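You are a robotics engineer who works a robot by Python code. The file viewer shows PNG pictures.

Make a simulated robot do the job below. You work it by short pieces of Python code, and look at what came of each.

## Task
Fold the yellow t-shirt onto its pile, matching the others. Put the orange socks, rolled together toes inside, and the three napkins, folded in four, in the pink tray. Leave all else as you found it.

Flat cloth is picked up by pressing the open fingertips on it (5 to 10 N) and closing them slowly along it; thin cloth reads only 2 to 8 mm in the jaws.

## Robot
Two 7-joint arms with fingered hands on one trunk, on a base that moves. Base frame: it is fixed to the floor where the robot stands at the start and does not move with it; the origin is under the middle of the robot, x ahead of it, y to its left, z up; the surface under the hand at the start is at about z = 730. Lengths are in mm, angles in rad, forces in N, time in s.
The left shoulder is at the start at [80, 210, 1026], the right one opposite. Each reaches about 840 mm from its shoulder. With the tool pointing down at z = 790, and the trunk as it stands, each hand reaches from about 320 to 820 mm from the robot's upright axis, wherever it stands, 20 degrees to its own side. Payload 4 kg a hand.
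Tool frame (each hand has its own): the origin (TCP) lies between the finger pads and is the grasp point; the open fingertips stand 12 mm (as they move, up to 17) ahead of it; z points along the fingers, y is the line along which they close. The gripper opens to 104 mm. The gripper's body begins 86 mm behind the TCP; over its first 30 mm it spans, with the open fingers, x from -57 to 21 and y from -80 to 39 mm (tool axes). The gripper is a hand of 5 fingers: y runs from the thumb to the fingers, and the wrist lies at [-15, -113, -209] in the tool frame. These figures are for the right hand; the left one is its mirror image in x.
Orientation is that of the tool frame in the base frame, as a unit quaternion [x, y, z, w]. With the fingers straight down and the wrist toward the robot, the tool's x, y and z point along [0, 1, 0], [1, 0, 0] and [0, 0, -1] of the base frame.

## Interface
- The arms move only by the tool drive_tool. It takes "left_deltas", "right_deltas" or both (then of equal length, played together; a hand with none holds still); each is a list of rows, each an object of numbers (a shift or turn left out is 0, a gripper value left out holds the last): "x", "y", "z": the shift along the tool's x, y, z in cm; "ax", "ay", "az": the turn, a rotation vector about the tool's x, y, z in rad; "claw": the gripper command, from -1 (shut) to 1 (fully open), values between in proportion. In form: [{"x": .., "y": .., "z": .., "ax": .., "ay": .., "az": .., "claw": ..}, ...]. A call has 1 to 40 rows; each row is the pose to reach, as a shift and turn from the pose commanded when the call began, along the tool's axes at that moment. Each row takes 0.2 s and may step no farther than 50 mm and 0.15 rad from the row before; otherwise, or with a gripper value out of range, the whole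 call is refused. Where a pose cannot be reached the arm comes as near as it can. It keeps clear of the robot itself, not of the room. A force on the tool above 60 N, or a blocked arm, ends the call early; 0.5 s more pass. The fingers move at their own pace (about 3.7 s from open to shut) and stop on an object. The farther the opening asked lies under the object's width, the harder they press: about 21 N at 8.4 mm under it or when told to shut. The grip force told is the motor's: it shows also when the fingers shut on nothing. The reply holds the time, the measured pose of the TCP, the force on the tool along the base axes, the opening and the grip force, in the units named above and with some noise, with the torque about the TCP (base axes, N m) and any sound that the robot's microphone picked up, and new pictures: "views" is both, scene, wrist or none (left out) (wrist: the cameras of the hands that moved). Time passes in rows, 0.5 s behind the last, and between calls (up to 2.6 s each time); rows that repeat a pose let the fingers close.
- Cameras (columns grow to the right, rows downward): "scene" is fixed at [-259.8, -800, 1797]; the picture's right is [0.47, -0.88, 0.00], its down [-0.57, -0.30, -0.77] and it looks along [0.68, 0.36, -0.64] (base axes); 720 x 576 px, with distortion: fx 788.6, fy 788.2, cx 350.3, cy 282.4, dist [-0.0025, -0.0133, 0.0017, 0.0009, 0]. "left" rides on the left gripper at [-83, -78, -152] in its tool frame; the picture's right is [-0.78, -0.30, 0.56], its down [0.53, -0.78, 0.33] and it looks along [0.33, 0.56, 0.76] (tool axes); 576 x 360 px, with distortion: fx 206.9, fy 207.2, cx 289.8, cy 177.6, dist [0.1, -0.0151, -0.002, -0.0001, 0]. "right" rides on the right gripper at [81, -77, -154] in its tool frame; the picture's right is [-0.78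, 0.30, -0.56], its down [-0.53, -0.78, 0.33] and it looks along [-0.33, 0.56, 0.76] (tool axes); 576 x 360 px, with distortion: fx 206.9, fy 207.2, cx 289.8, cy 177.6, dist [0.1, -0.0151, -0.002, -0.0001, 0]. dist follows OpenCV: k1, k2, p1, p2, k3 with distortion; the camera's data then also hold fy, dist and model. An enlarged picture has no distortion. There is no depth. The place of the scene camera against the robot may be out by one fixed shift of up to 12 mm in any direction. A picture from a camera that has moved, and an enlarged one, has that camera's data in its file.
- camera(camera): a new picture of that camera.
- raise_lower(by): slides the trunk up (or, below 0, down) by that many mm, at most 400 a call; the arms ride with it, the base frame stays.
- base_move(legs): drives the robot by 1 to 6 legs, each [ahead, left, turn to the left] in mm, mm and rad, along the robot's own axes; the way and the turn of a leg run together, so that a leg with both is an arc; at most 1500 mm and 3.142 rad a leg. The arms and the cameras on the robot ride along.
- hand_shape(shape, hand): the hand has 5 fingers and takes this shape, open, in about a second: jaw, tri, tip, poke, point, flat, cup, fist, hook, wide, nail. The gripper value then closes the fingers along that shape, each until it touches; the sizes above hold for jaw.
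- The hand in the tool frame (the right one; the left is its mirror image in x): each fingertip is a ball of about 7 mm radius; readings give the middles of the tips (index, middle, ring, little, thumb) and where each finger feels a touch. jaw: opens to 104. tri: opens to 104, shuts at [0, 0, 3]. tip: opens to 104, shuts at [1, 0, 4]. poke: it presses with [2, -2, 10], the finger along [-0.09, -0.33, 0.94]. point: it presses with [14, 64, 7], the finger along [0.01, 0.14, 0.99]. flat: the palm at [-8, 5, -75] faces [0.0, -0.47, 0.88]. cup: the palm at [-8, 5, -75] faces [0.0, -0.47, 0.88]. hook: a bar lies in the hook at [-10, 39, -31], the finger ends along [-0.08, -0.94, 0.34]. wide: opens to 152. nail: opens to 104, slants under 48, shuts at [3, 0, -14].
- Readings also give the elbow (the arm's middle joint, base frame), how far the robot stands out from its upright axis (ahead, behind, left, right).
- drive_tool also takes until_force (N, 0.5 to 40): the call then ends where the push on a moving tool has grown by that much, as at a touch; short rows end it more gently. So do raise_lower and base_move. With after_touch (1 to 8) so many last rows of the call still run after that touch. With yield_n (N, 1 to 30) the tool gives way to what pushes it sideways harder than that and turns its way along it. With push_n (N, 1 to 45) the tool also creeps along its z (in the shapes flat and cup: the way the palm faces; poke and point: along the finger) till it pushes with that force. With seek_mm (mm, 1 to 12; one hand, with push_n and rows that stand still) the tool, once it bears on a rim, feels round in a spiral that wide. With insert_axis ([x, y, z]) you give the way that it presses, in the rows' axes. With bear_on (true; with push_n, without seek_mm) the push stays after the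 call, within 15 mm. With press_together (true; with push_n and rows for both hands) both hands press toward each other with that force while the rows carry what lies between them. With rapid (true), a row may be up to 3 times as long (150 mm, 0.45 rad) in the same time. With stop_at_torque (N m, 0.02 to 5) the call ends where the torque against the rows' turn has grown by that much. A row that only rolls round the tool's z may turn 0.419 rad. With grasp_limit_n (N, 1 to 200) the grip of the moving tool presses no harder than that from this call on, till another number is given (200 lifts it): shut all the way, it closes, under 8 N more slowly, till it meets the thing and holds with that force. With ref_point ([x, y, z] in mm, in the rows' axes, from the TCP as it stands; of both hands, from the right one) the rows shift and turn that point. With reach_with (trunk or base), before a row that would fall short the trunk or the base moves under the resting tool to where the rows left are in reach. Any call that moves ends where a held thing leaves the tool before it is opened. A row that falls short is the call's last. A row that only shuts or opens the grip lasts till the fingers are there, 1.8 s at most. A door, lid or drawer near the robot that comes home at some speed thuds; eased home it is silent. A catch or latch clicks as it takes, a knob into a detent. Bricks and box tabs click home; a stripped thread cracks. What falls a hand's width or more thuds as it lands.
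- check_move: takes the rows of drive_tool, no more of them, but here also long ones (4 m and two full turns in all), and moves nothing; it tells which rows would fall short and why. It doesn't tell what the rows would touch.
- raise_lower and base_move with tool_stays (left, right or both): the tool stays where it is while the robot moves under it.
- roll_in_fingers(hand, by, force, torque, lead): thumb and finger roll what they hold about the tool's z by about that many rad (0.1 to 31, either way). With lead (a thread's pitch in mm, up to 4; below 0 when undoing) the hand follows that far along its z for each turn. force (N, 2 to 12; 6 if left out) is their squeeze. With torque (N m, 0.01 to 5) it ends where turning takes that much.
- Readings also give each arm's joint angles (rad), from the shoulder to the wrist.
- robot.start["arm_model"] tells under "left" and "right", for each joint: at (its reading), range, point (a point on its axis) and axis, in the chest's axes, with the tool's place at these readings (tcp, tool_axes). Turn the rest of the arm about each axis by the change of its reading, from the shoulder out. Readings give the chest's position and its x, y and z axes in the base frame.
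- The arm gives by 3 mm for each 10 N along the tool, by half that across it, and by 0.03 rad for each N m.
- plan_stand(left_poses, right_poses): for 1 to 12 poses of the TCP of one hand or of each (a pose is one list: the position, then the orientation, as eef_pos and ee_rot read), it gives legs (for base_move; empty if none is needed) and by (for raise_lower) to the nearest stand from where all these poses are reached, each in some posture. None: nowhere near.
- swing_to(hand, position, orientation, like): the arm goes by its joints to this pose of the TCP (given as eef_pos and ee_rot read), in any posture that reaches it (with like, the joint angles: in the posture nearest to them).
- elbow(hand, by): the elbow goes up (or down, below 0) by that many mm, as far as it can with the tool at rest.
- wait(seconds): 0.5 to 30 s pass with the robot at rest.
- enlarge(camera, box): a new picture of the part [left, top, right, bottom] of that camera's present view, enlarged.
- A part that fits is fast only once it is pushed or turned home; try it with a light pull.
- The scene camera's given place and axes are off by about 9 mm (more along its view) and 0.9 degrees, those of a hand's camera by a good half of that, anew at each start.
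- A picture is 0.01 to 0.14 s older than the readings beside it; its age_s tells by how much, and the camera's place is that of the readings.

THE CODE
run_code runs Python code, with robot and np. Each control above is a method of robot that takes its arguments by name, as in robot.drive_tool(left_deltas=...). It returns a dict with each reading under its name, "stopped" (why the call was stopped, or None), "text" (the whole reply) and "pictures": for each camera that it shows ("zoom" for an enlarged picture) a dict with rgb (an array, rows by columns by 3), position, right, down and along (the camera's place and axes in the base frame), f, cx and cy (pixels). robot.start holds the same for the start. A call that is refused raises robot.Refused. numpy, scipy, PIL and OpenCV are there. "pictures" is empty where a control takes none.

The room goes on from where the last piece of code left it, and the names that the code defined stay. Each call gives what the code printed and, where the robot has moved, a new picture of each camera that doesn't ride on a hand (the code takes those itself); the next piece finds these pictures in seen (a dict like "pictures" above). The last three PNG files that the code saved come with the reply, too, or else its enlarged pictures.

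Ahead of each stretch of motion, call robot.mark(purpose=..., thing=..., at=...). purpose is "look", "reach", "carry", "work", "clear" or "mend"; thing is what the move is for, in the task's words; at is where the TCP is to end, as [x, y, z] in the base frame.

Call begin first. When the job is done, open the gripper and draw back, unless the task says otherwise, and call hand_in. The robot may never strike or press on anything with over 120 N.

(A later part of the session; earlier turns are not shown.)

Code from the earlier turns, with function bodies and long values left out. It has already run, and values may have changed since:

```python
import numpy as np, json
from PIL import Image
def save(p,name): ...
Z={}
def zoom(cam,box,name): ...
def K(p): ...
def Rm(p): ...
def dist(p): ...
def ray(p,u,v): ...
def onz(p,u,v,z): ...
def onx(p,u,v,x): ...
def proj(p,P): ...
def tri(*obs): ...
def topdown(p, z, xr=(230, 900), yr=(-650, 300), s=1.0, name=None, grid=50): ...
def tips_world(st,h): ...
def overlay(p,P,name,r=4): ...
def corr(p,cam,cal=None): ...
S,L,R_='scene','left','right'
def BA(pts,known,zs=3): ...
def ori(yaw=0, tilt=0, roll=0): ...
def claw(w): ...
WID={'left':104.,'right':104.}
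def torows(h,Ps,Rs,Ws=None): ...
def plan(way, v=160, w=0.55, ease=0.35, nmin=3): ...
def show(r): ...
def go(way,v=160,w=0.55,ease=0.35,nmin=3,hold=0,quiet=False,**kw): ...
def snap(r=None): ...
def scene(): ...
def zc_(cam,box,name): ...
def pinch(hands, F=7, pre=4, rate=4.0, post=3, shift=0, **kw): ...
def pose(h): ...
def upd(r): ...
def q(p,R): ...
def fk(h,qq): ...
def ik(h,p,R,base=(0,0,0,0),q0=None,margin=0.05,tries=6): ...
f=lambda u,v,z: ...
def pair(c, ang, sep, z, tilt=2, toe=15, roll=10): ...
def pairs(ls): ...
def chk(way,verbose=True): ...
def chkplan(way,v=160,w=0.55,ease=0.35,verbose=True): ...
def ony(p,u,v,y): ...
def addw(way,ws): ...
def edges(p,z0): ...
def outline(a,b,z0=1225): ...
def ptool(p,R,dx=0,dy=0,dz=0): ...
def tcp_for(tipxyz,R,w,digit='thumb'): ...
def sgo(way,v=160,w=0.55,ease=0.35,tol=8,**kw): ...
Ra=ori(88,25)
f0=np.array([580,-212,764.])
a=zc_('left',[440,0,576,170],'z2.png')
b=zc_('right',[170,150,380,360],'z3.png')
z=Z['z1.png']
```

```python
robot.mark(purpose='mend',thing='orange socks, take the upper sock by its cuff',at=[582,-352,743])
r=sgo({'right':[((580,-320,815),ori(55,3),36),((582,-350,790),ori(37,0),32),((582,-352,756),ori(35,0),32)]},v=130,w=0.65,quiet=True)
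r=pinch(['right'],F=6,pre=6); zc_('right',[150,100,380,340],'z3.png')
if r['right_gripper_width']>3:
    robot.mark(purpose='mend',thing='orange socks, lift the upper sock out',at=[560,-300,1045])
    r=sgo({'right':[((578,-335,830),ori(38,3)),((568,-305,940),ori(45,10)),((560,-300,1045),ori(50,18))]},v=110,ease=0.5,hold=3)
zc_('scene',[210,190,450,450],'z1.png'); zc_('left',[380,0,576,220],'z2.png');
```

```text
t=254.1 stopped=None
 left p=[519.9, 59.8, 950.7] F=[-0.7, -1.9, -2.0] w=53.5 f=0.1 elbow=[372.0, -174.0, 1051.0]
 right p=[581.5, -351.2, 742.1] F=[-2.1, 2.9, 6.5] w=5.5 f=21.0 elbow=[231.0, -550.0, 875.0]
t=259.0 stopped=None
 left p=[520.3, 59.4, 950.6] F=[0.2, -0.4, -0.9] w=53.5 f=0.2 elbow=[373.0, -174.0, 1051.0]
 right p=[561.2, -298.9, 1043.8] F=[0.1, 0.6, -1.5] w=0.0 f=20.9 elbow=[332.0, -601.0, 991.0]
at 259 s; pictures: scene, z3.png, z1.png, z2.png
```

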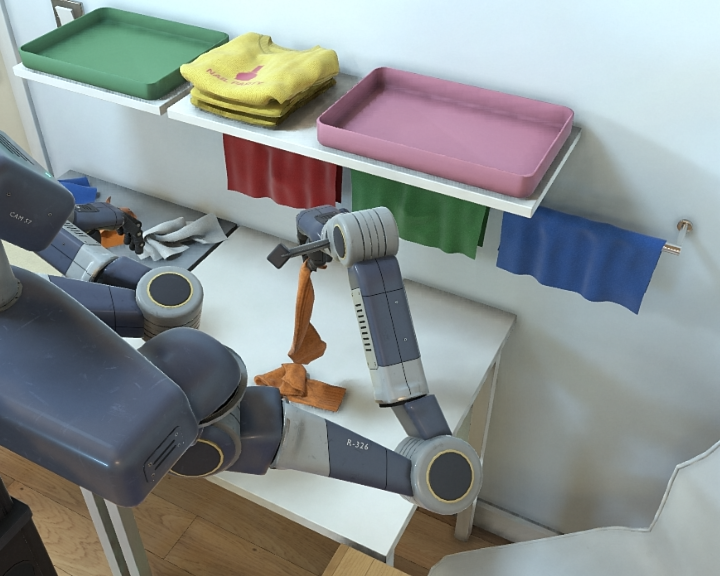

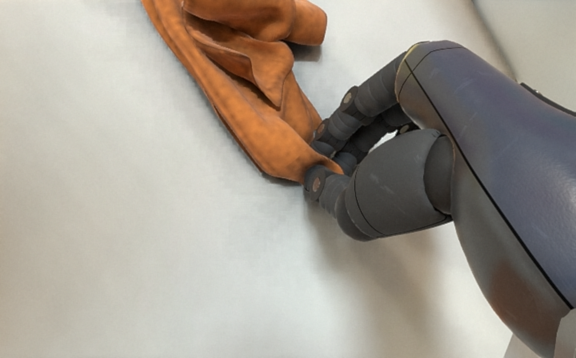

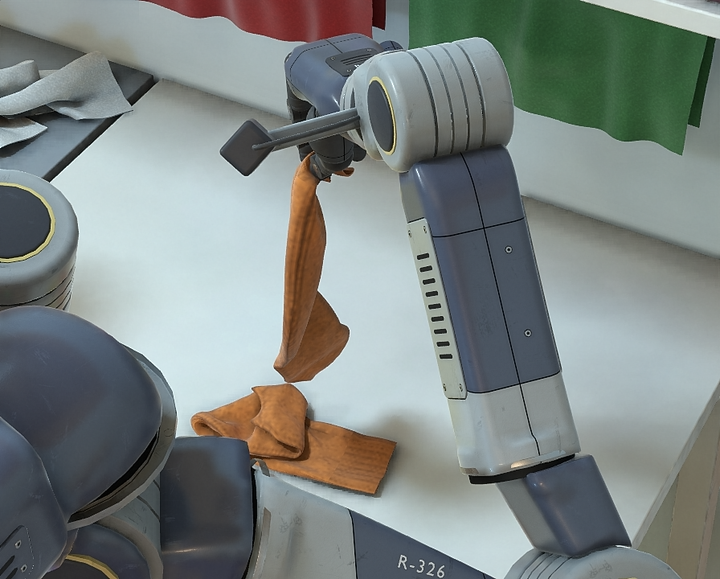

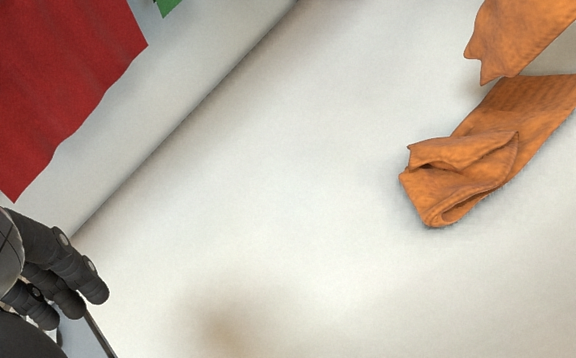

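```python
z=zc_('scene',[260,250,360,380],'z1.png'); a=zc_('left',[480,0,576,90],'z2.png'); b=zc_('right',[150,150,360,360],'z3.png')
```

```text
at 262 s; pictures: z1.png, z2.png, z3.png
```

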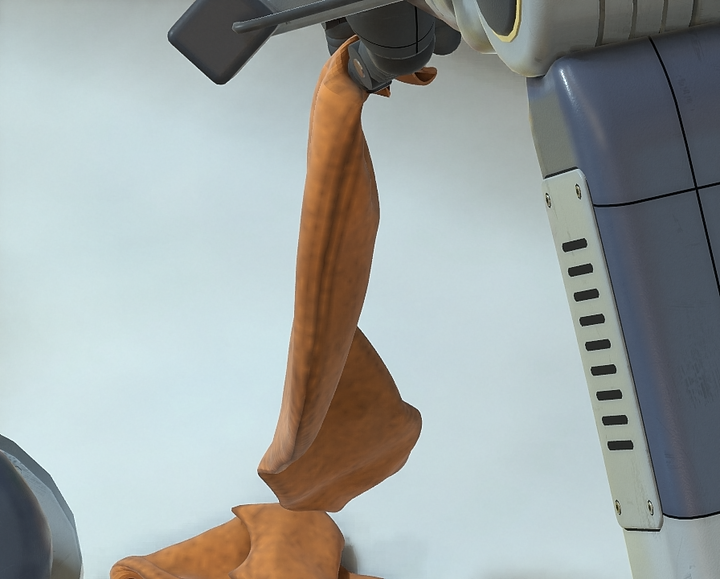

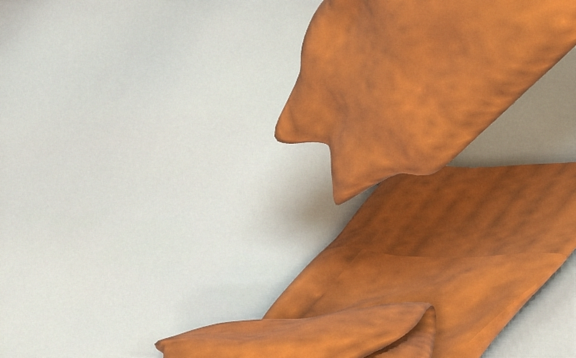

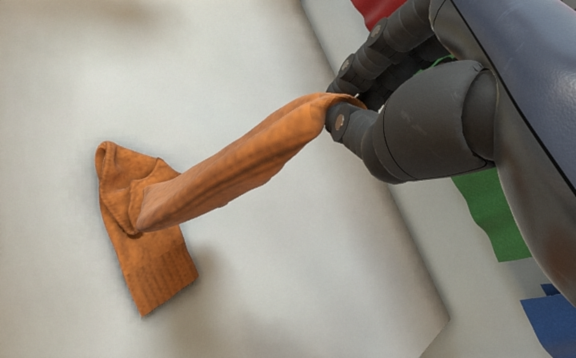

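```python
for nm,uv in (('t1',(277,138)),('t2',(338,204))):
    print(nm,[(suv,tri((a,*uv),(z,*suv))) for suv in ((421,420),(335,511),(405,465))])
print('heel',tri((z,260,472),(b,137,230)))
print('B cuff',onz(b,143,317,735).round(),onz(b,200,277,735).round(),'B fold',onz(b,103,143,745).round())
```

```text
t1 [((421, 420), (array([ 615. , -278.9,  805.9]), [8.8, 8.8])), ((335, 511), (array([ 589. , -266.1,  802.4]), [14.6, 14.6])), ((405, 465), (array([ 608.8, -279.6,  798.5]), [0.6, 0.6]))]
t2 [((421, 420), (array([ 604. , -276. ,  797.1]), [23.1, 23.1])), ((335, 511), (array([ 580.1, -264. ,  791.5]), [0.7, 0.7])), ((405, 465), (array([ 598.5, -277. ,  788.7]), [13.8, 13.8]))]
heel (array([ 505.3, -289.3,  892.9]), [7.4, 7.4])
B cuff [ 551. -342.  735.] [ 608. -334.  735.] B fold [ 545. -177.  745.]
at 262 s; pictures: none, as the robot has not moved
```

```python
robot.mark(purpose='carry',thing='orange socks, lay the first sock flat',at=[690,-125,752])
r=sgo({'right':[((630,-380,1025),ori(54,18)),((666,-418,998),ori(56,18)),((670,-398,977),ori(56,16)),((674,-340,962),ori(56,12)),((680,-270,910),ori(56,8)),((686,-200,840),ori(55,3)),((690,-150,785),ori(54,0)),((692,-125,754),ori(52,-5))]},v=110)
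zc_('left',[330,0,576,220],'z2.png')
robot.mark(purpose='clear',thing='orange socks',at=[600,-260,850])
r=sgo({'right':[((695,-120,756),ori(52,-5),18),((698,-115,764),ori(52,-5),34),((685,-135,815),ori(58,0),40),((610,-270,850),ori(80,0),42)]},v=130)
zc_('scene',[220,270,450,450],'z1.png'); zc_('left',[330,0,576,220],'z3.png');
```

```text
t=268.9 stopped=None
 left p=[520.3, 60.1, 950.4] F=[-0.3, -2.2, -2.0] w=53.5 f=0.0 elbow=[372.0, -174.0, 1052.0]
 right p=[691.0, -124.5, 754.5] F=[1.0, 0.5, 0.3] w=0.0 f=20.3 elbow=[438.0, -429.0, 951.0]
t=272.5 stopped=None
 left p=[520.3, 59.5, 950.6] F=[-0.4, -1.1, -2.1] w=53.5 f=0.0 elbow=[372.0, -174.0, 1052.0]
 right p=[610.0, -270.1, 850.1] F=[-0.1, -0.6, 0.0] w=42.0 f=0.1 elbow=[372.0, -544.0, 951.0]
at 272 s; pictures: scene, z2.png, z1.png, z3.png
```

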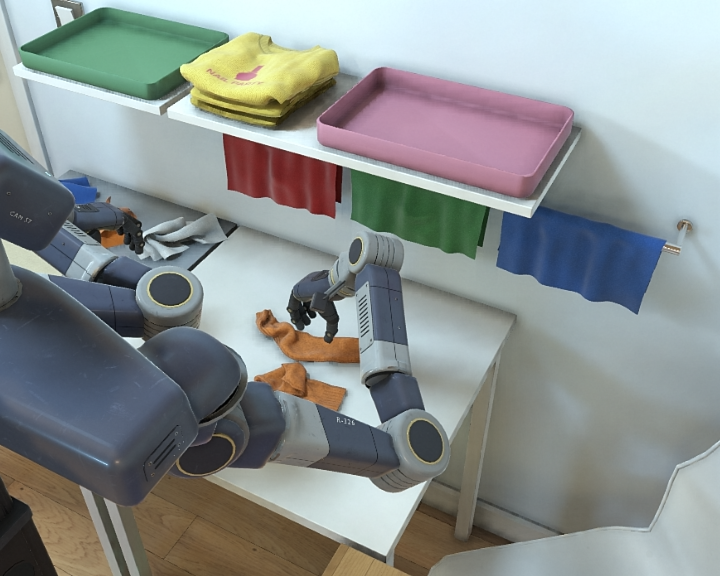

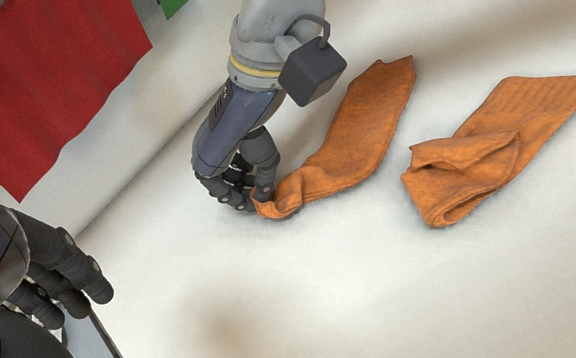

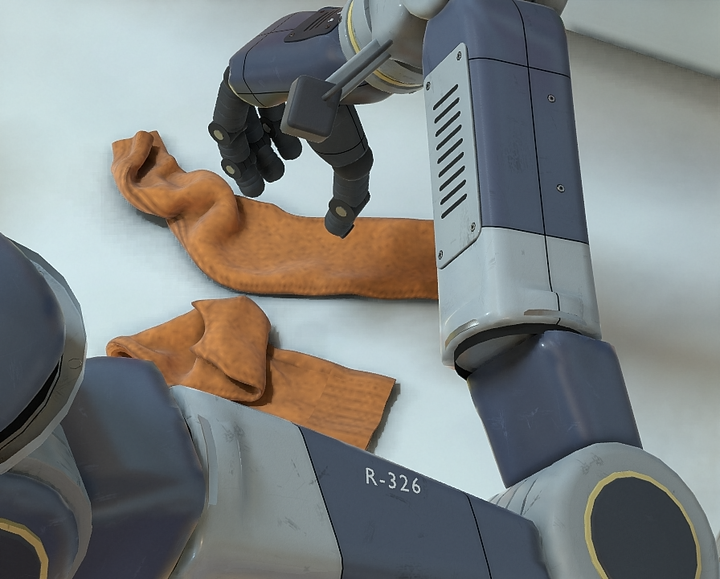

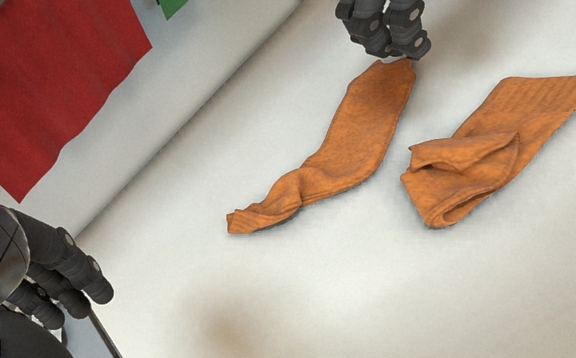

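```python
topdown(Z['z3.png'],736,xr=(520,780),yr=(-440,-60),s=1.8,grid=25,name='a.png')
robot.mark(purpose='reach',thing='orange socks, cuff of the second sock',at=[573,-312,743])
r=sgo({'right':[((578,-306,795),ori(94,0),33),((573,-312,755),ori(96,0),32)]},v=120,w=0.65,quiet=True)
r=pinch(['right'],F=6,pre=6)
if r['right_gripper_width']>3:
    robot.mark(purpose='carry',thing='orange socks, second sock onto the first',at=[630,-370,1035])
    r=sgo({'right':[((574,-300,830),ori(92,3)),((585,-300,940),ori(85,10)),((630,-370,1035),ori(75,18))]},v=120,ease=0.5,hold=3)
zc_('scene',[270,190,510,450],'z1.png'); zc_('left',[380,0,576,150],'z2.png');
```

```text
t=278.9 stopped=None
 left p=[520.1, 59.9, 950.6] F=[-0.4, -1.2, -2.1] w=53.5 f=0.0 elbow=[372.0, -174.0, 1052.0]
 right p=[573.4, -312.2, 742.4] F=[0.1, 1.3, 6.0] w=8.8 f=20.5 elbow=[327.0, -543.0, 909.0]
t=283.7 stopped=None
 left p=[520.3, 59.4, 950.6] F=[-0.7, -1.8, -1.2] w=53.5 f=0.1 elbow=[373.0, -174.0, 1051.0]
 right p=[629.0, -367.9, 1034.8] F=[-0.7, 1.0, 0.0] w=7.0 f=21.0 elbow=[368.0, -584.0, 1010.0]
at 284 s; pictures: scene, a.png, z1.png, z2.png
```

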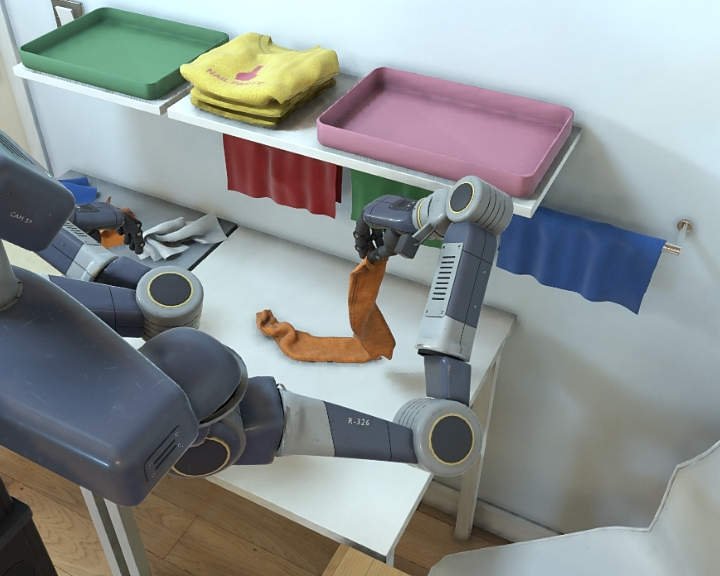

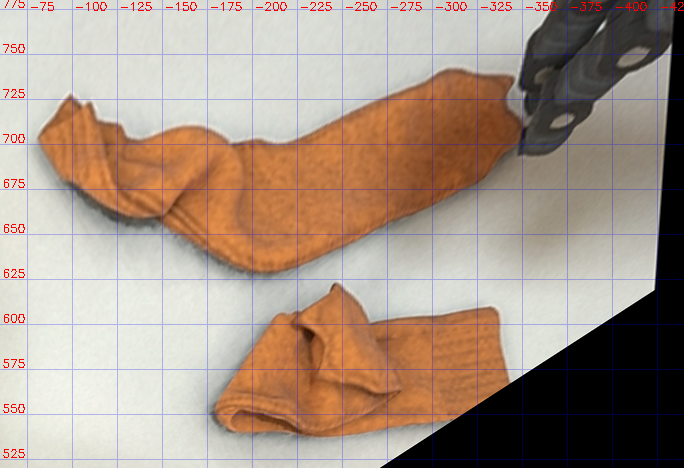

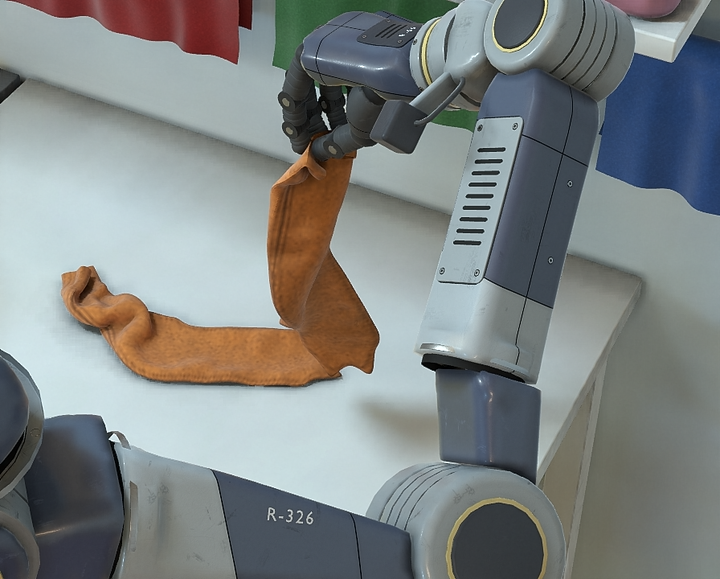

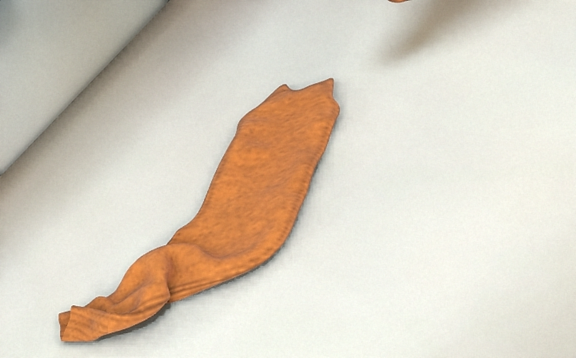

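```python
z=zc_('scene',[330,270,420,370],'z1.png'); b=zc_('right',[150,150,360,360],'z3.png'); a=zc_('left',[480,0,576,60],'z2.png')
```

```text
at 287 s; pictures: z1.png, z3.png, z2.png
```

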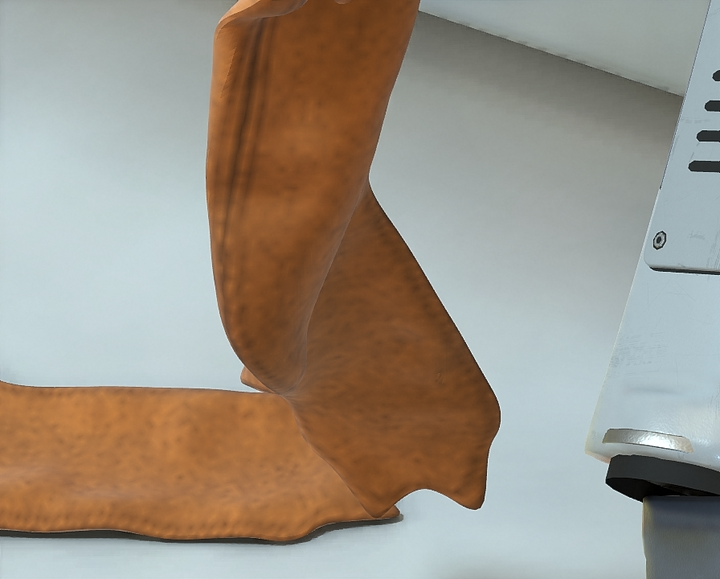

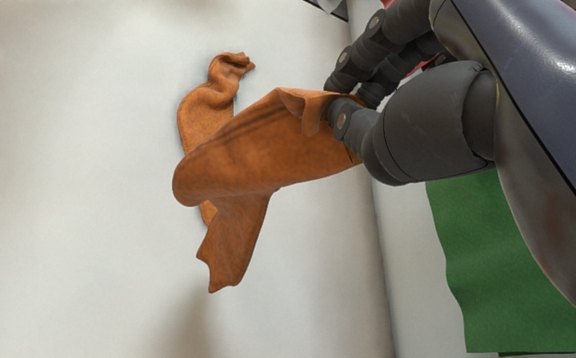

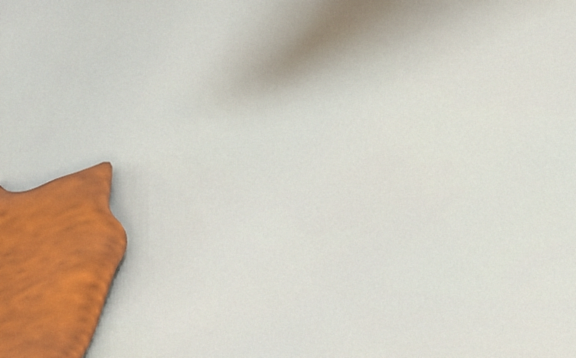

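```python
print(tri((z,378,516),(b,197,255)),tri((z,478,508),(b,210,292)),'heel',tri((z,262,380),(b,176,192)))
print('A tips',onz(a,107,162,735).round(),onz(z,401,514,735).round(),onz(z,243,378,735).round())
```

```text
(array([ 657.2, -372.2,  785.3]), [2.2, 2.2]) (array([ 670.3, -400.6,  790.8]), [3.0, 3.0]) heel (array([ 599. , -360.3,  887.1]), [1.0, 1.0])
A tips [ 707. -355.  735.] [ 706. -355.  735.] [ 739. -281.  735.]
at 287 s; pictures: none, as the robot has not moved
```

```python
r=sgo({'right':[((630,-372,1008),ori(82,38)),((645,-378,998),ori(88,46)),((672,-380,996),ori(88,46))]},v=70,hold=4,ease=0.5); print(r['right_joint angles'])
z=zc_('scene',[330,270,440,400],'z1.png'); b=zc_('right',[130,150,360,360],'z3.png'); a=zc_('left',[440,0,576,100],'z2.png')
```

```text
t=290.1 stopped=None
 left p=[520.3, 59.4, 950.6] F=[-0.7, -1.7, -1.2] w=53.5 f=0.0 elbow=[373.0, -174.0, 1051.0]
 right p=[671.6, -380.2, 996.0] F=[-2.2, 0.6, 0.6] w=7.0 f=20.5 elbow=[394.0, -542.0, 979.0]
[0.677, 1.19, -0.62, 0.726, 2.086, -1.827, -1.37]
at 290 s; pictures: scene, z1.png, z3.png, z2.png
```

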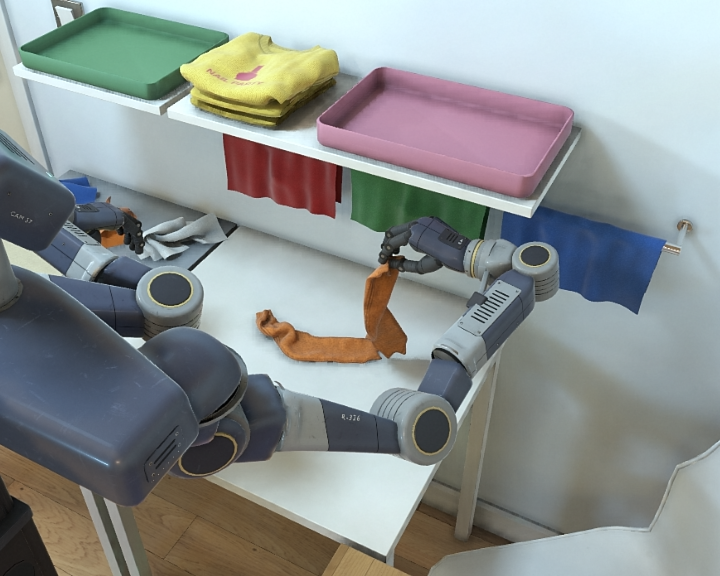

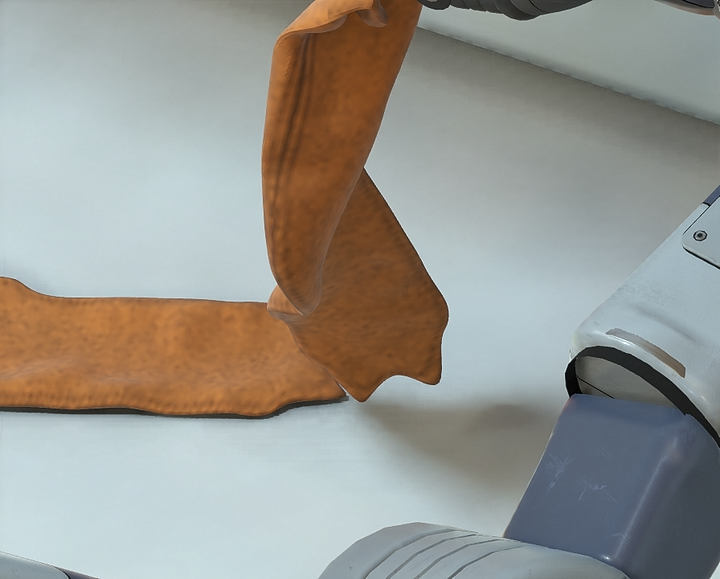

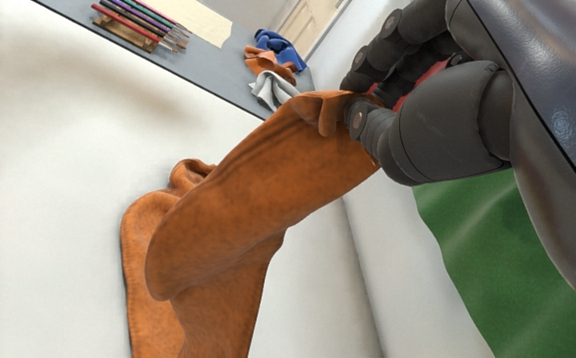

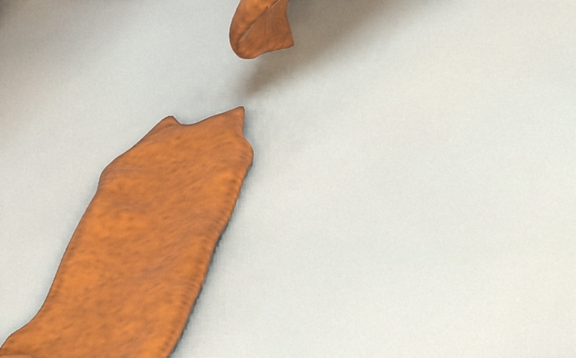

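```python
print(tri((z,362,401),(a,245,57)),tri((z,435,384),(a,293,45)),tri((z,435,384),(a,245,57)),tri((z,362,401),(a,293,45)))
print('A tips',onz(a,243,107,735).round(),onz(a,171,116,735).round())
```

```text
(array([ 706.3, -364.8,  747.4]), [8.6, 8.6]) (array([ 714.1, -389.3,  742.3]), [6.0, 6.0]) (array([ 729.1, -385.1,  735. ]), [0.1, 0.1]) (array([ 692.6, -369.1,  753.8]), [2.7, 2.7])
A tips [ 706. -354.  735.] [ 736. -346.  735.]
at 290 s; pictures: none, as the robot has not moved
```

```python
robot.mark(purpose='carry',thing='orange socks, second sock onto the first',at=[698,-125,760])
r=sgo({'right':[((699,-378,993),ori(88,46)),((700,-360,979),ori(88,44)),((698,-318,966),ori(86,38)),((696,-260,925),ori(82,28)),((696,-190,850),ori(76,15)),((697,-148,795),ori(72,6)),((698,-128,762),ori(70,0))]},v=90,w=0.5)
z=zc_('scene',[240,290,420,400],'z1.png'); a=zc_('left',[400,0,576,170],'z2.png')
topdown(a,739,xr=(600,790),yr=(-420,-60),s=2,grid=25,name='a.png');
```

```text
t=296.0 stopped=None
 left p=[520.3, 60.1, 950.4] F=[-1.0, -2.0, -1.0] w=53.5 f=0.1 elbow=[373.0, -174.0, 1051.0]
 right p=[698.4, -127.0, 762.9] F=[-2.6, 0.2, -0.5] w=7.0 f=20.9 elbow=[441.0, -433.0, 956.0]
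at 296 s; pictures: scene, z1.png, z2.png, a.png
```

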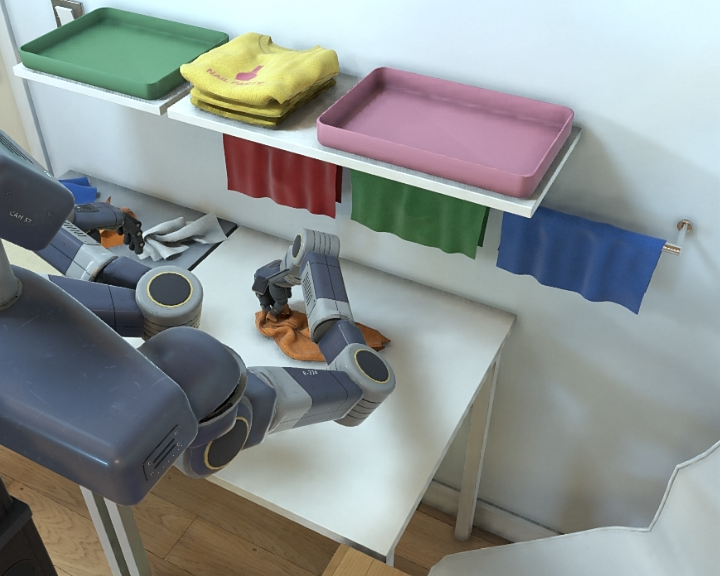

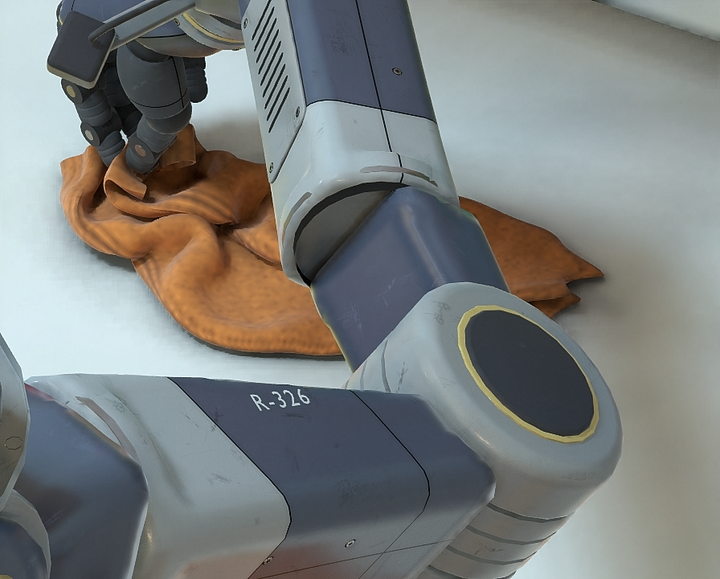

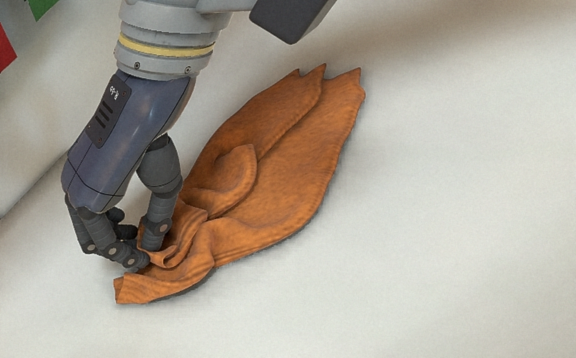

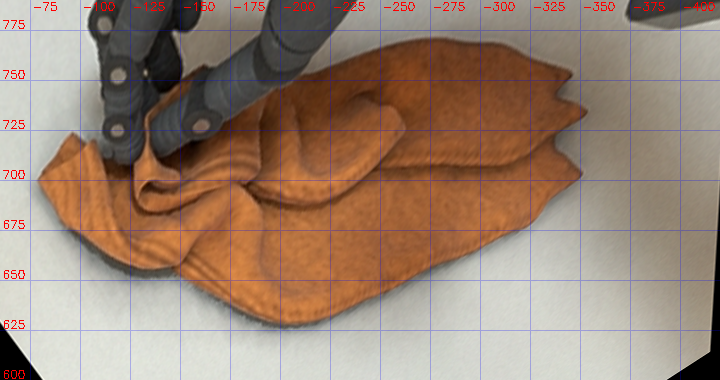

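```python
robot.mark(purpose='mend',thing='orange socks, toes together',at=[650,-130,760])
r=sgo({'right':[((697,-190,850),ori(76,15)),((692,-290,955),ori(84,34)),((684,-378,995),ori(88,46))]},v=140,hold=3,quiet=True)
r=sgo({'right':[((683,-360,979),ori(88,44)),((676,-318,966),ori(88,38)),((664,-260,922),ori(88,28)),((654,-190,845),ori(86,15)),((650,-150,790),ori(84,6)),((650,-130,762),ori(82,0))]},v=90,w=0.5)
z=zc_('scene',[240,290,420,400],'z1.png'); a=zc_('left',[400,0,576,170],'z2.png')
topdown(a,739,xr=(600,790),yr=(-420,-60),s=2,grid=25,name='a.png');
```

```text
t=304.8 stopped=None
 left p=[520.3, 60.1, 950.4] F=[-0.6, -1.6, -0.1] w=53.5 f=0.0 elbow=[373.0, -174.0, 1051.1]
 right p=[649.3, -128.2, 762.6] F=[-0.4, 0.8, 0.4] w=5.3 f=20.3 elbow=[427.0, -447.0, 941.0]
at 305 s; pictures: scene, z1.png, z2.png, a.png
```

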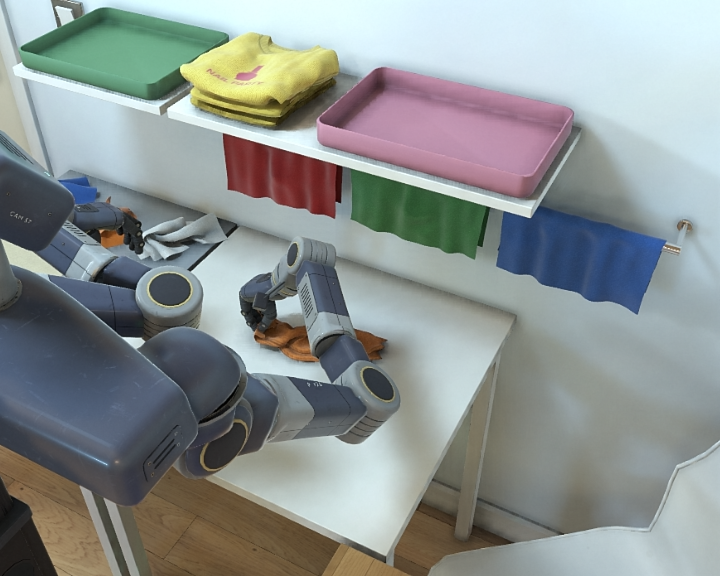

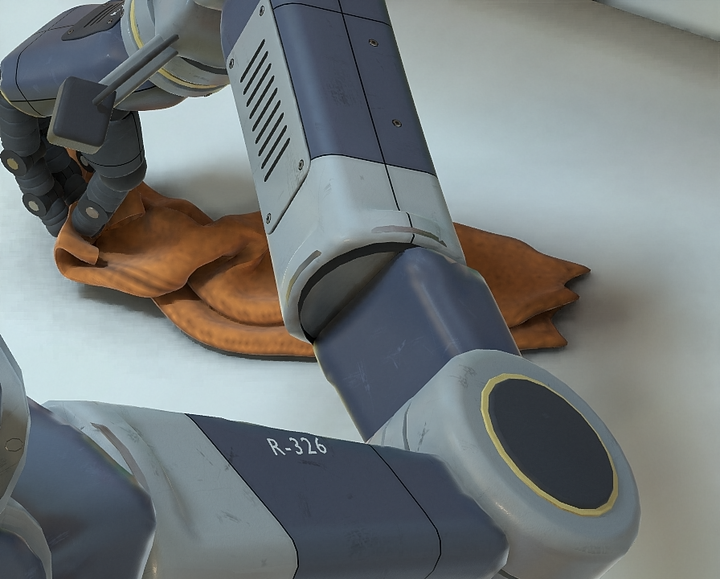

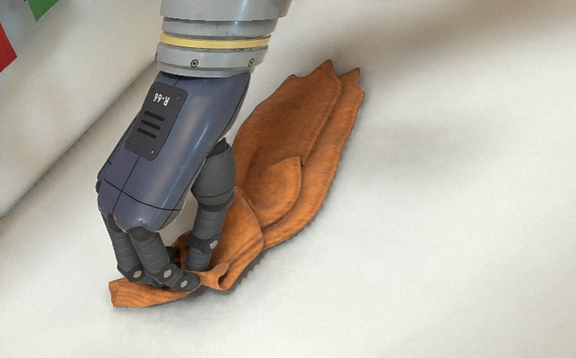

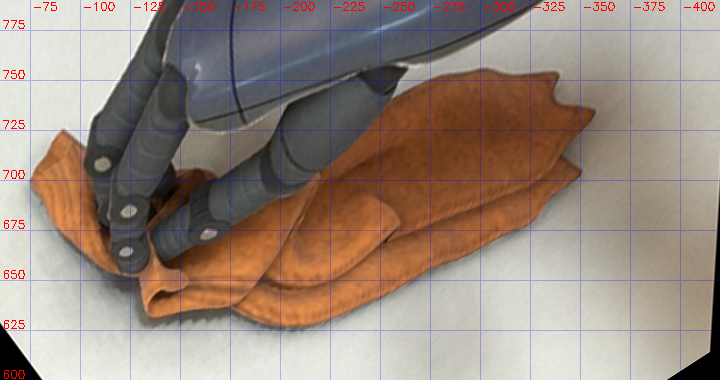

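```python
print(tri((z,590,271),(a,293,75)),tri((z,578,297),(a,329,60)),tri((z,567,345),(a,359,68)))
robot.mark(purpose='reach',thing='orange socks, both toes',at=[713,-311,745])
r=sgo({'right':[((651,-124,764),ori(82,0),18),((652,-120,772),ori(82,0),34),((665,-160,815),ori(88,0,2),40),((706,-295,800),ori(104,0,5),41),((713,-311,758),ori(106,0,5),41)]},v=130); print(r['right_joint angles'])
a=zc_('left',[400,0,576,170],'z2.png'); b=zc_('right',[170,100,400,340],'z3.png')
```

```text
(array([ 755.3, -342.7,  734.6]), [0.1, 0.1]) (array([ 727. , -349.8,  745.3]), [0.0, 0.0]) (array([ 706.1, -354.5,  734.5]), [0.1, 0.1])
t=308.8 stopped=None
 left p=[520.3, 59.7, 950.5] F=[-0.6, -0.7, -0.6] w=53.5 f=0.1 elbow=[372.0, -174.0, 1052.0]
 right p=[713.4, -312.2, 758.7] F=[-0.4, 0.1, -2.2] w=39.4 f=0.0 elbow=[443.0, -470.0, 985.0]
[0.34, 1.19, -1.045, 0.527, 1.583, -1.532, -1.812]
at 309 s; pictures: scene, z2.png, z3.png
```

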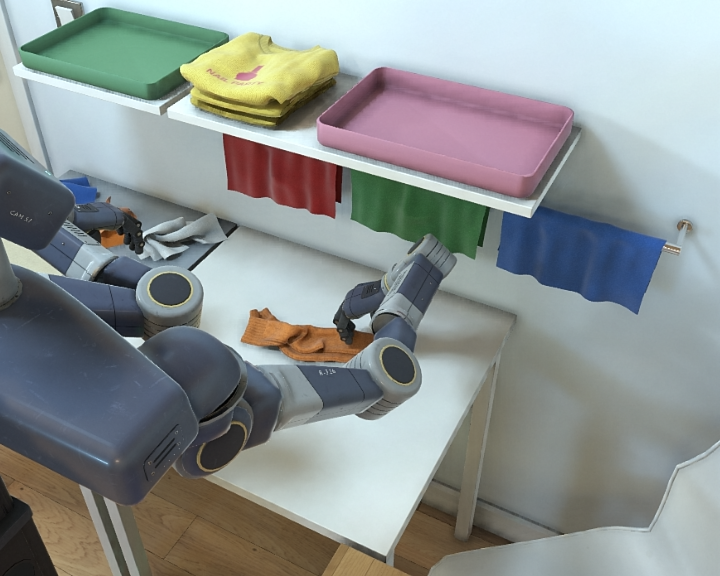

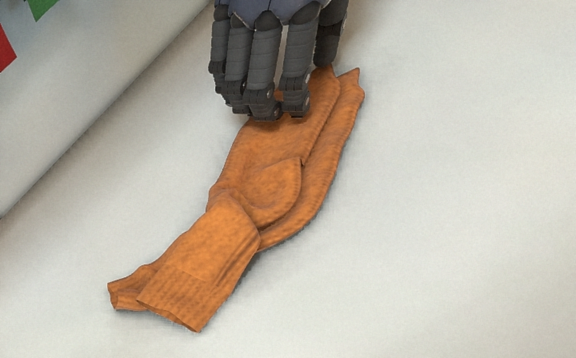

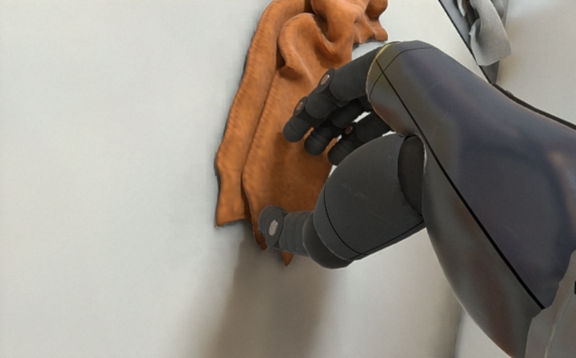

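```python
r=sgo({'right':[((717,-310,752),ori(106,0,5))]},v=40,quiet=True)
r=pinch(['right'],F=7,pre=5,rate=3); print(r['right_fingertips'])
a=zc_('left',[450,0,560,110],'z2.png'); b=zc_('right',[200,140,340,280],'z3.png')
```

```text
t=314.6 stopped=None
 left p=[519.9, 60.0, 950.6] F=[-0.2, -0.7, -0.1] w=53.5 f=0.1 elbow=[372.0, -174.0, 1052.0]
 right p=[718.3, -307.9, 744.9] F=[-0.3, -0.4, 7.3] w=5.9 f=21.0 elbow=[448.0, -457.0, 985.0]
[[6.2, 12.1, 4.0], [-10.1, 9.7, 4.5], [-27.9, 4.6, -0.1], [-42.6, 6.9, -11.8], [1.1, -4.6, -0.1]]
at 315 s; pictures: scene, z2.png, z3.png
```

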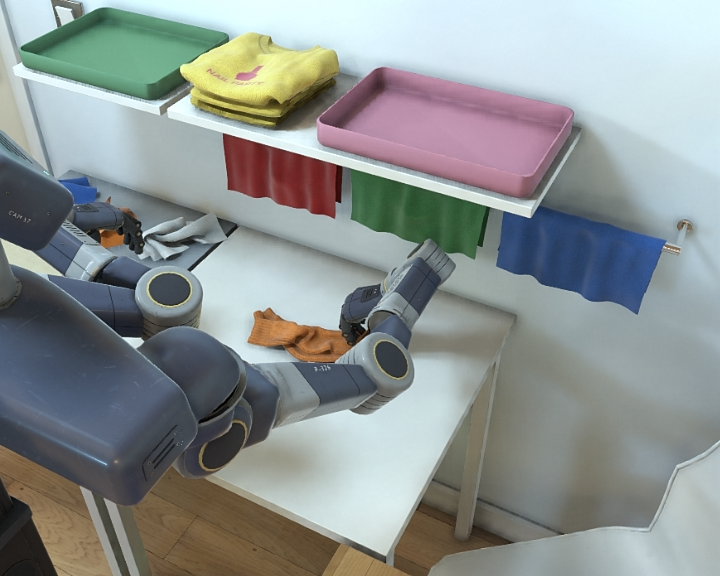

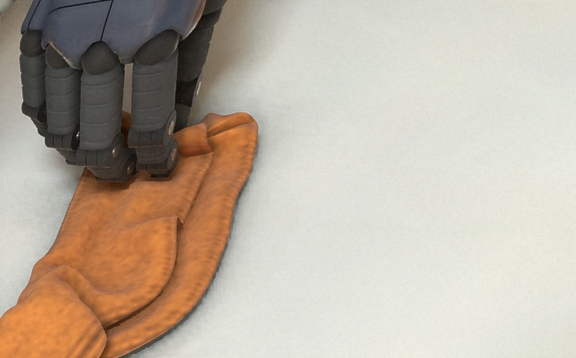

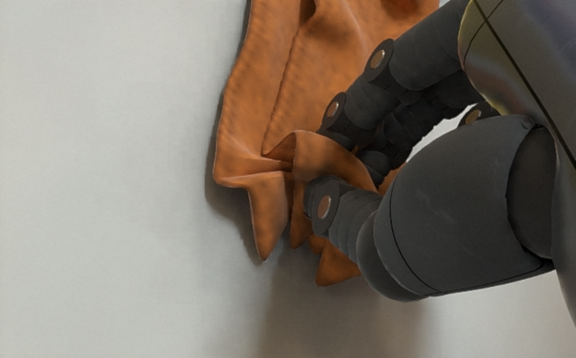

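```python
robot.mark(purpose='carry',thing='orange socks, lift the pair by the toes',at=[700,-300,800])
r=sgo({'right':[((708,-300,790),ori(104,2,4))]},v=60)
a=zc_('left',[450,0,560,110],'z2.png'); b=zc_('right',[180,130,340,300],'z3.png')
```

```text
t=316.2 stopped=None
 left p=[520.3, 59.6, 950.6] F=[0.3, -0.9, -0.5] w=53.5 f=0.0 elbow=[372.0, -174.0, 1052.0]
 right p=[707.5, -301.5, 788.9] F=[-0.8, 1.0, 0.2] w=5.5 f=21.2 elbow=[439.0, -478.0, 985.0]
at 316 s; pictures: scene, z2.png, z3.png
```

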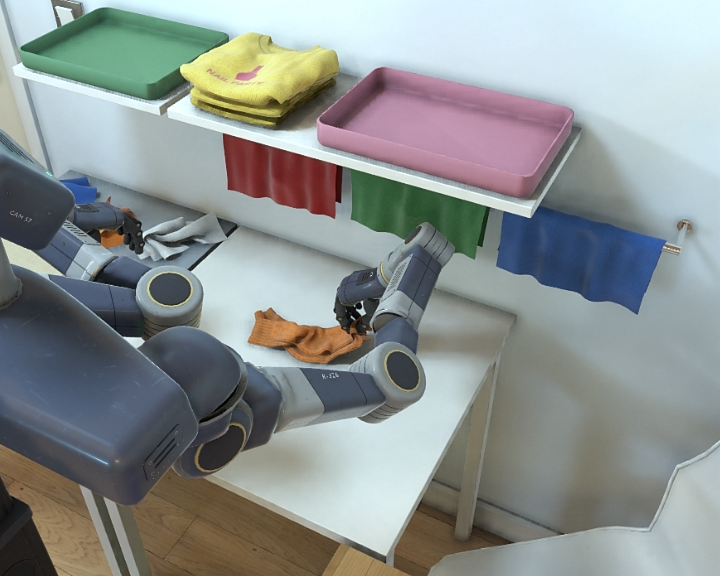

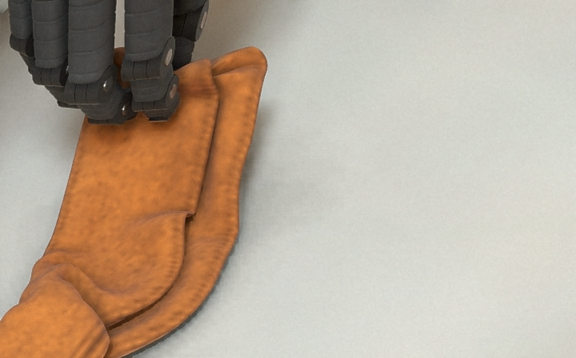

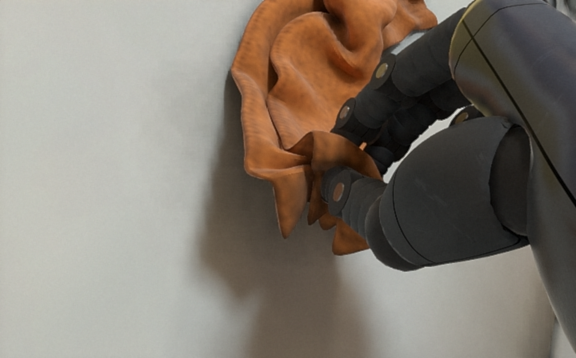

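```python
robot.mark(purpose='carry',thing='orange socks, lift the pair by the toes',at=[560,-330,1020])
r=sgo({'right':[((650,-285,850),ori(92,4,3)),((598,-290,935),ori(80,8)),((560,-330,1020),ori(68,12))]},v=110,ease=0.5,hold=4)
z=zc_('scene',[260,230,400,420],'z1.png'); b=zc_('right',[130,150,360,360],'z3.png'); a=zc_('left',[440,0,576,130],'z2.png')
```

```text
t=320.9 stopped=None
 left p=[520.3, 59.4, 950.6] F=[0.1, -0.2, -0.9] w=53.5 f=0.0 elbow=[373.0, -174.0, 1051.0]
 right p=[560.3, -330.0, 1020.4] F=[-1.4, -0.1, -1.1] w=4.8 f=20.9 elbow=[344.0, -589.0, 981.0]
at 321 s; pictures: scene, z1.png, z3.png, z2.png
```

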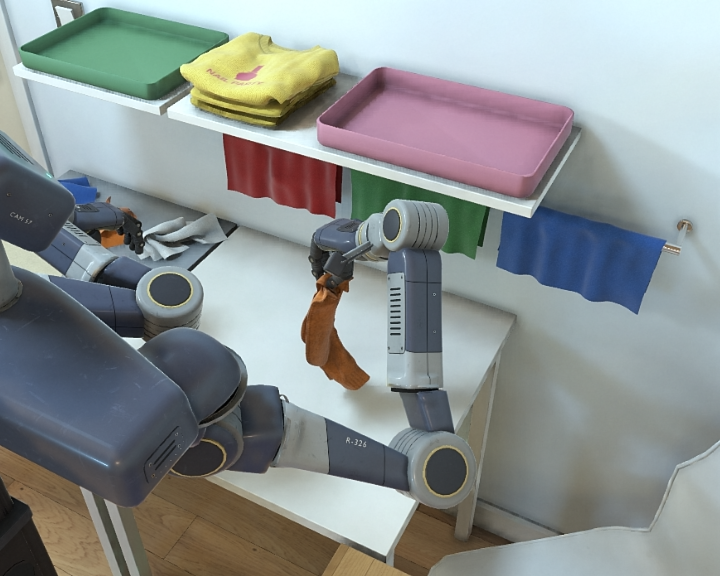

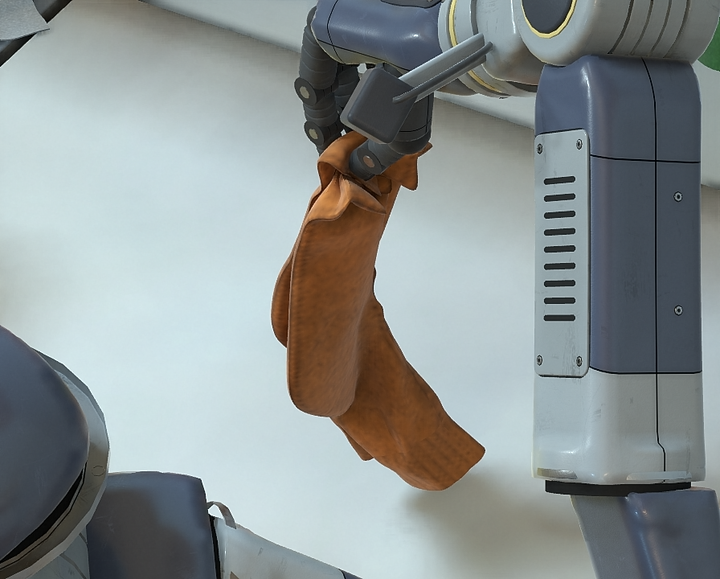

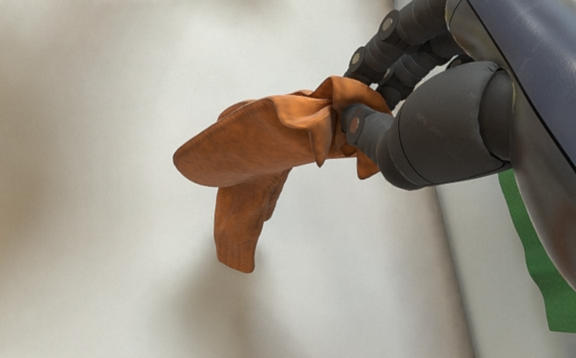

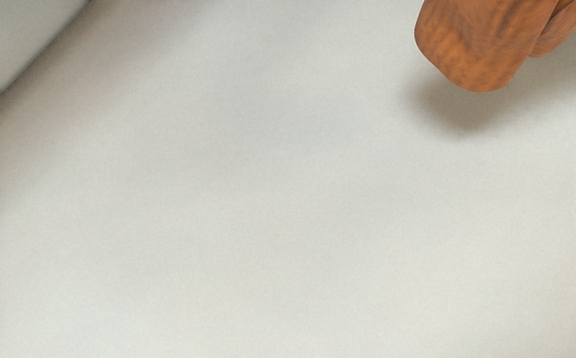

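```python
p=scene()
snap()
print(pose('right'),pose('left'),WID)
zc_(S,[330,170,560,354],'z1.png')
```

```text
(array([ 560.3, -330. , 1020.4]), Rotation.from_matrix(array([[-0.92874307,  0.36390676,  0.07076854],
                            [ 0.37063214,  0.90718784,  0.19910308],
                            [ 0.0082546 ,  0.2111447 , -0.97741996]]))) (array([520.3,  59.4, 950.6]), Rotation.from_matrix(array([[ 2.60205218e-01,  9.49948201e-01,  1.72892047e-01],
                            [ 9.65552862e-01, -2.56177178e-01, -4.56171583e-02],
                            [ 9.57059211e-04,  1.78806233e-01, -9.83883842e-01]]))) {'left': 54.0, 'right': 0.0}
at 322 s; pictures: l.png, r.png, z1.png
```

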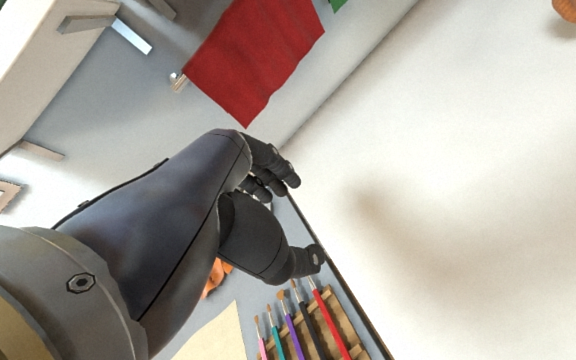

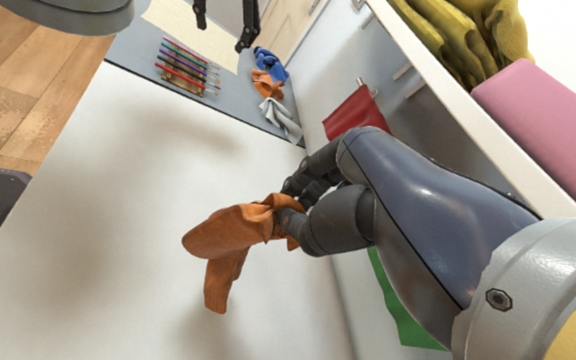

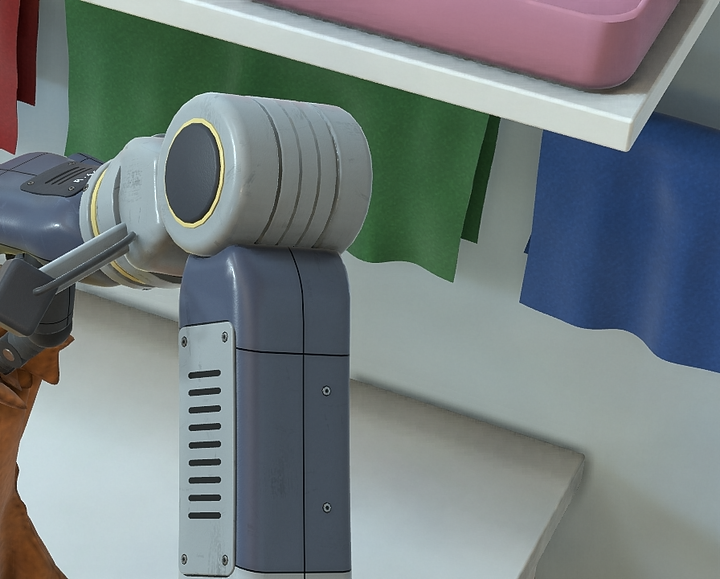

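```python
from PIL import Image
Image.fromarray(p['rgb']).save('s.png')
zc_(S,[270,240,420,360],'z1.png')
zc_(R_,[150,170,374,320],'z3.png')
print(Z.keys())
for k in ('z1.png','z3.png'):
    print({a:b for a,b in Z[k].items() if a!='rgb'}, Z[k]['rgb'].shape)
```

```text
dict_keys(['z1.png', 'z2.png', 'z3.png', 'b.png', 'c.png', 'left', 'right', 'S', 'z4.png'])
{'position': array([-238.83331116, -787.05711957, 1787.29533484]), 'right': array([ 0.46429061, -0.88567814, -0.00290806]), 'down': array([-0.56882594, -0.29567026, -0.76747387]), 'along': array([ 0.67887501,  0.35798509, -0.64107363]), 'f': 3785.3, 'cx': 385.5, 'cy': 204.8, 'age_s': 0.055} (579, 720, 3)
{'position': array([ 446.57855691, -401.53328101, 1152.01715287]), 'right': array([ 0.78476002, -0.14004924,  0.60376976]), 'down': array([ 0.23174787, -0.83717614, -0.49540795]), 'along': array([ 0.57484314,  0.52869871, -0.62452625]), 'f': 513.1, 'cx': 351.7, 'cy': 18.6, 'age_s': 0.022} (358, 576, 3)
at 322 s; pictures: s.png, z1.png, z3.png
```

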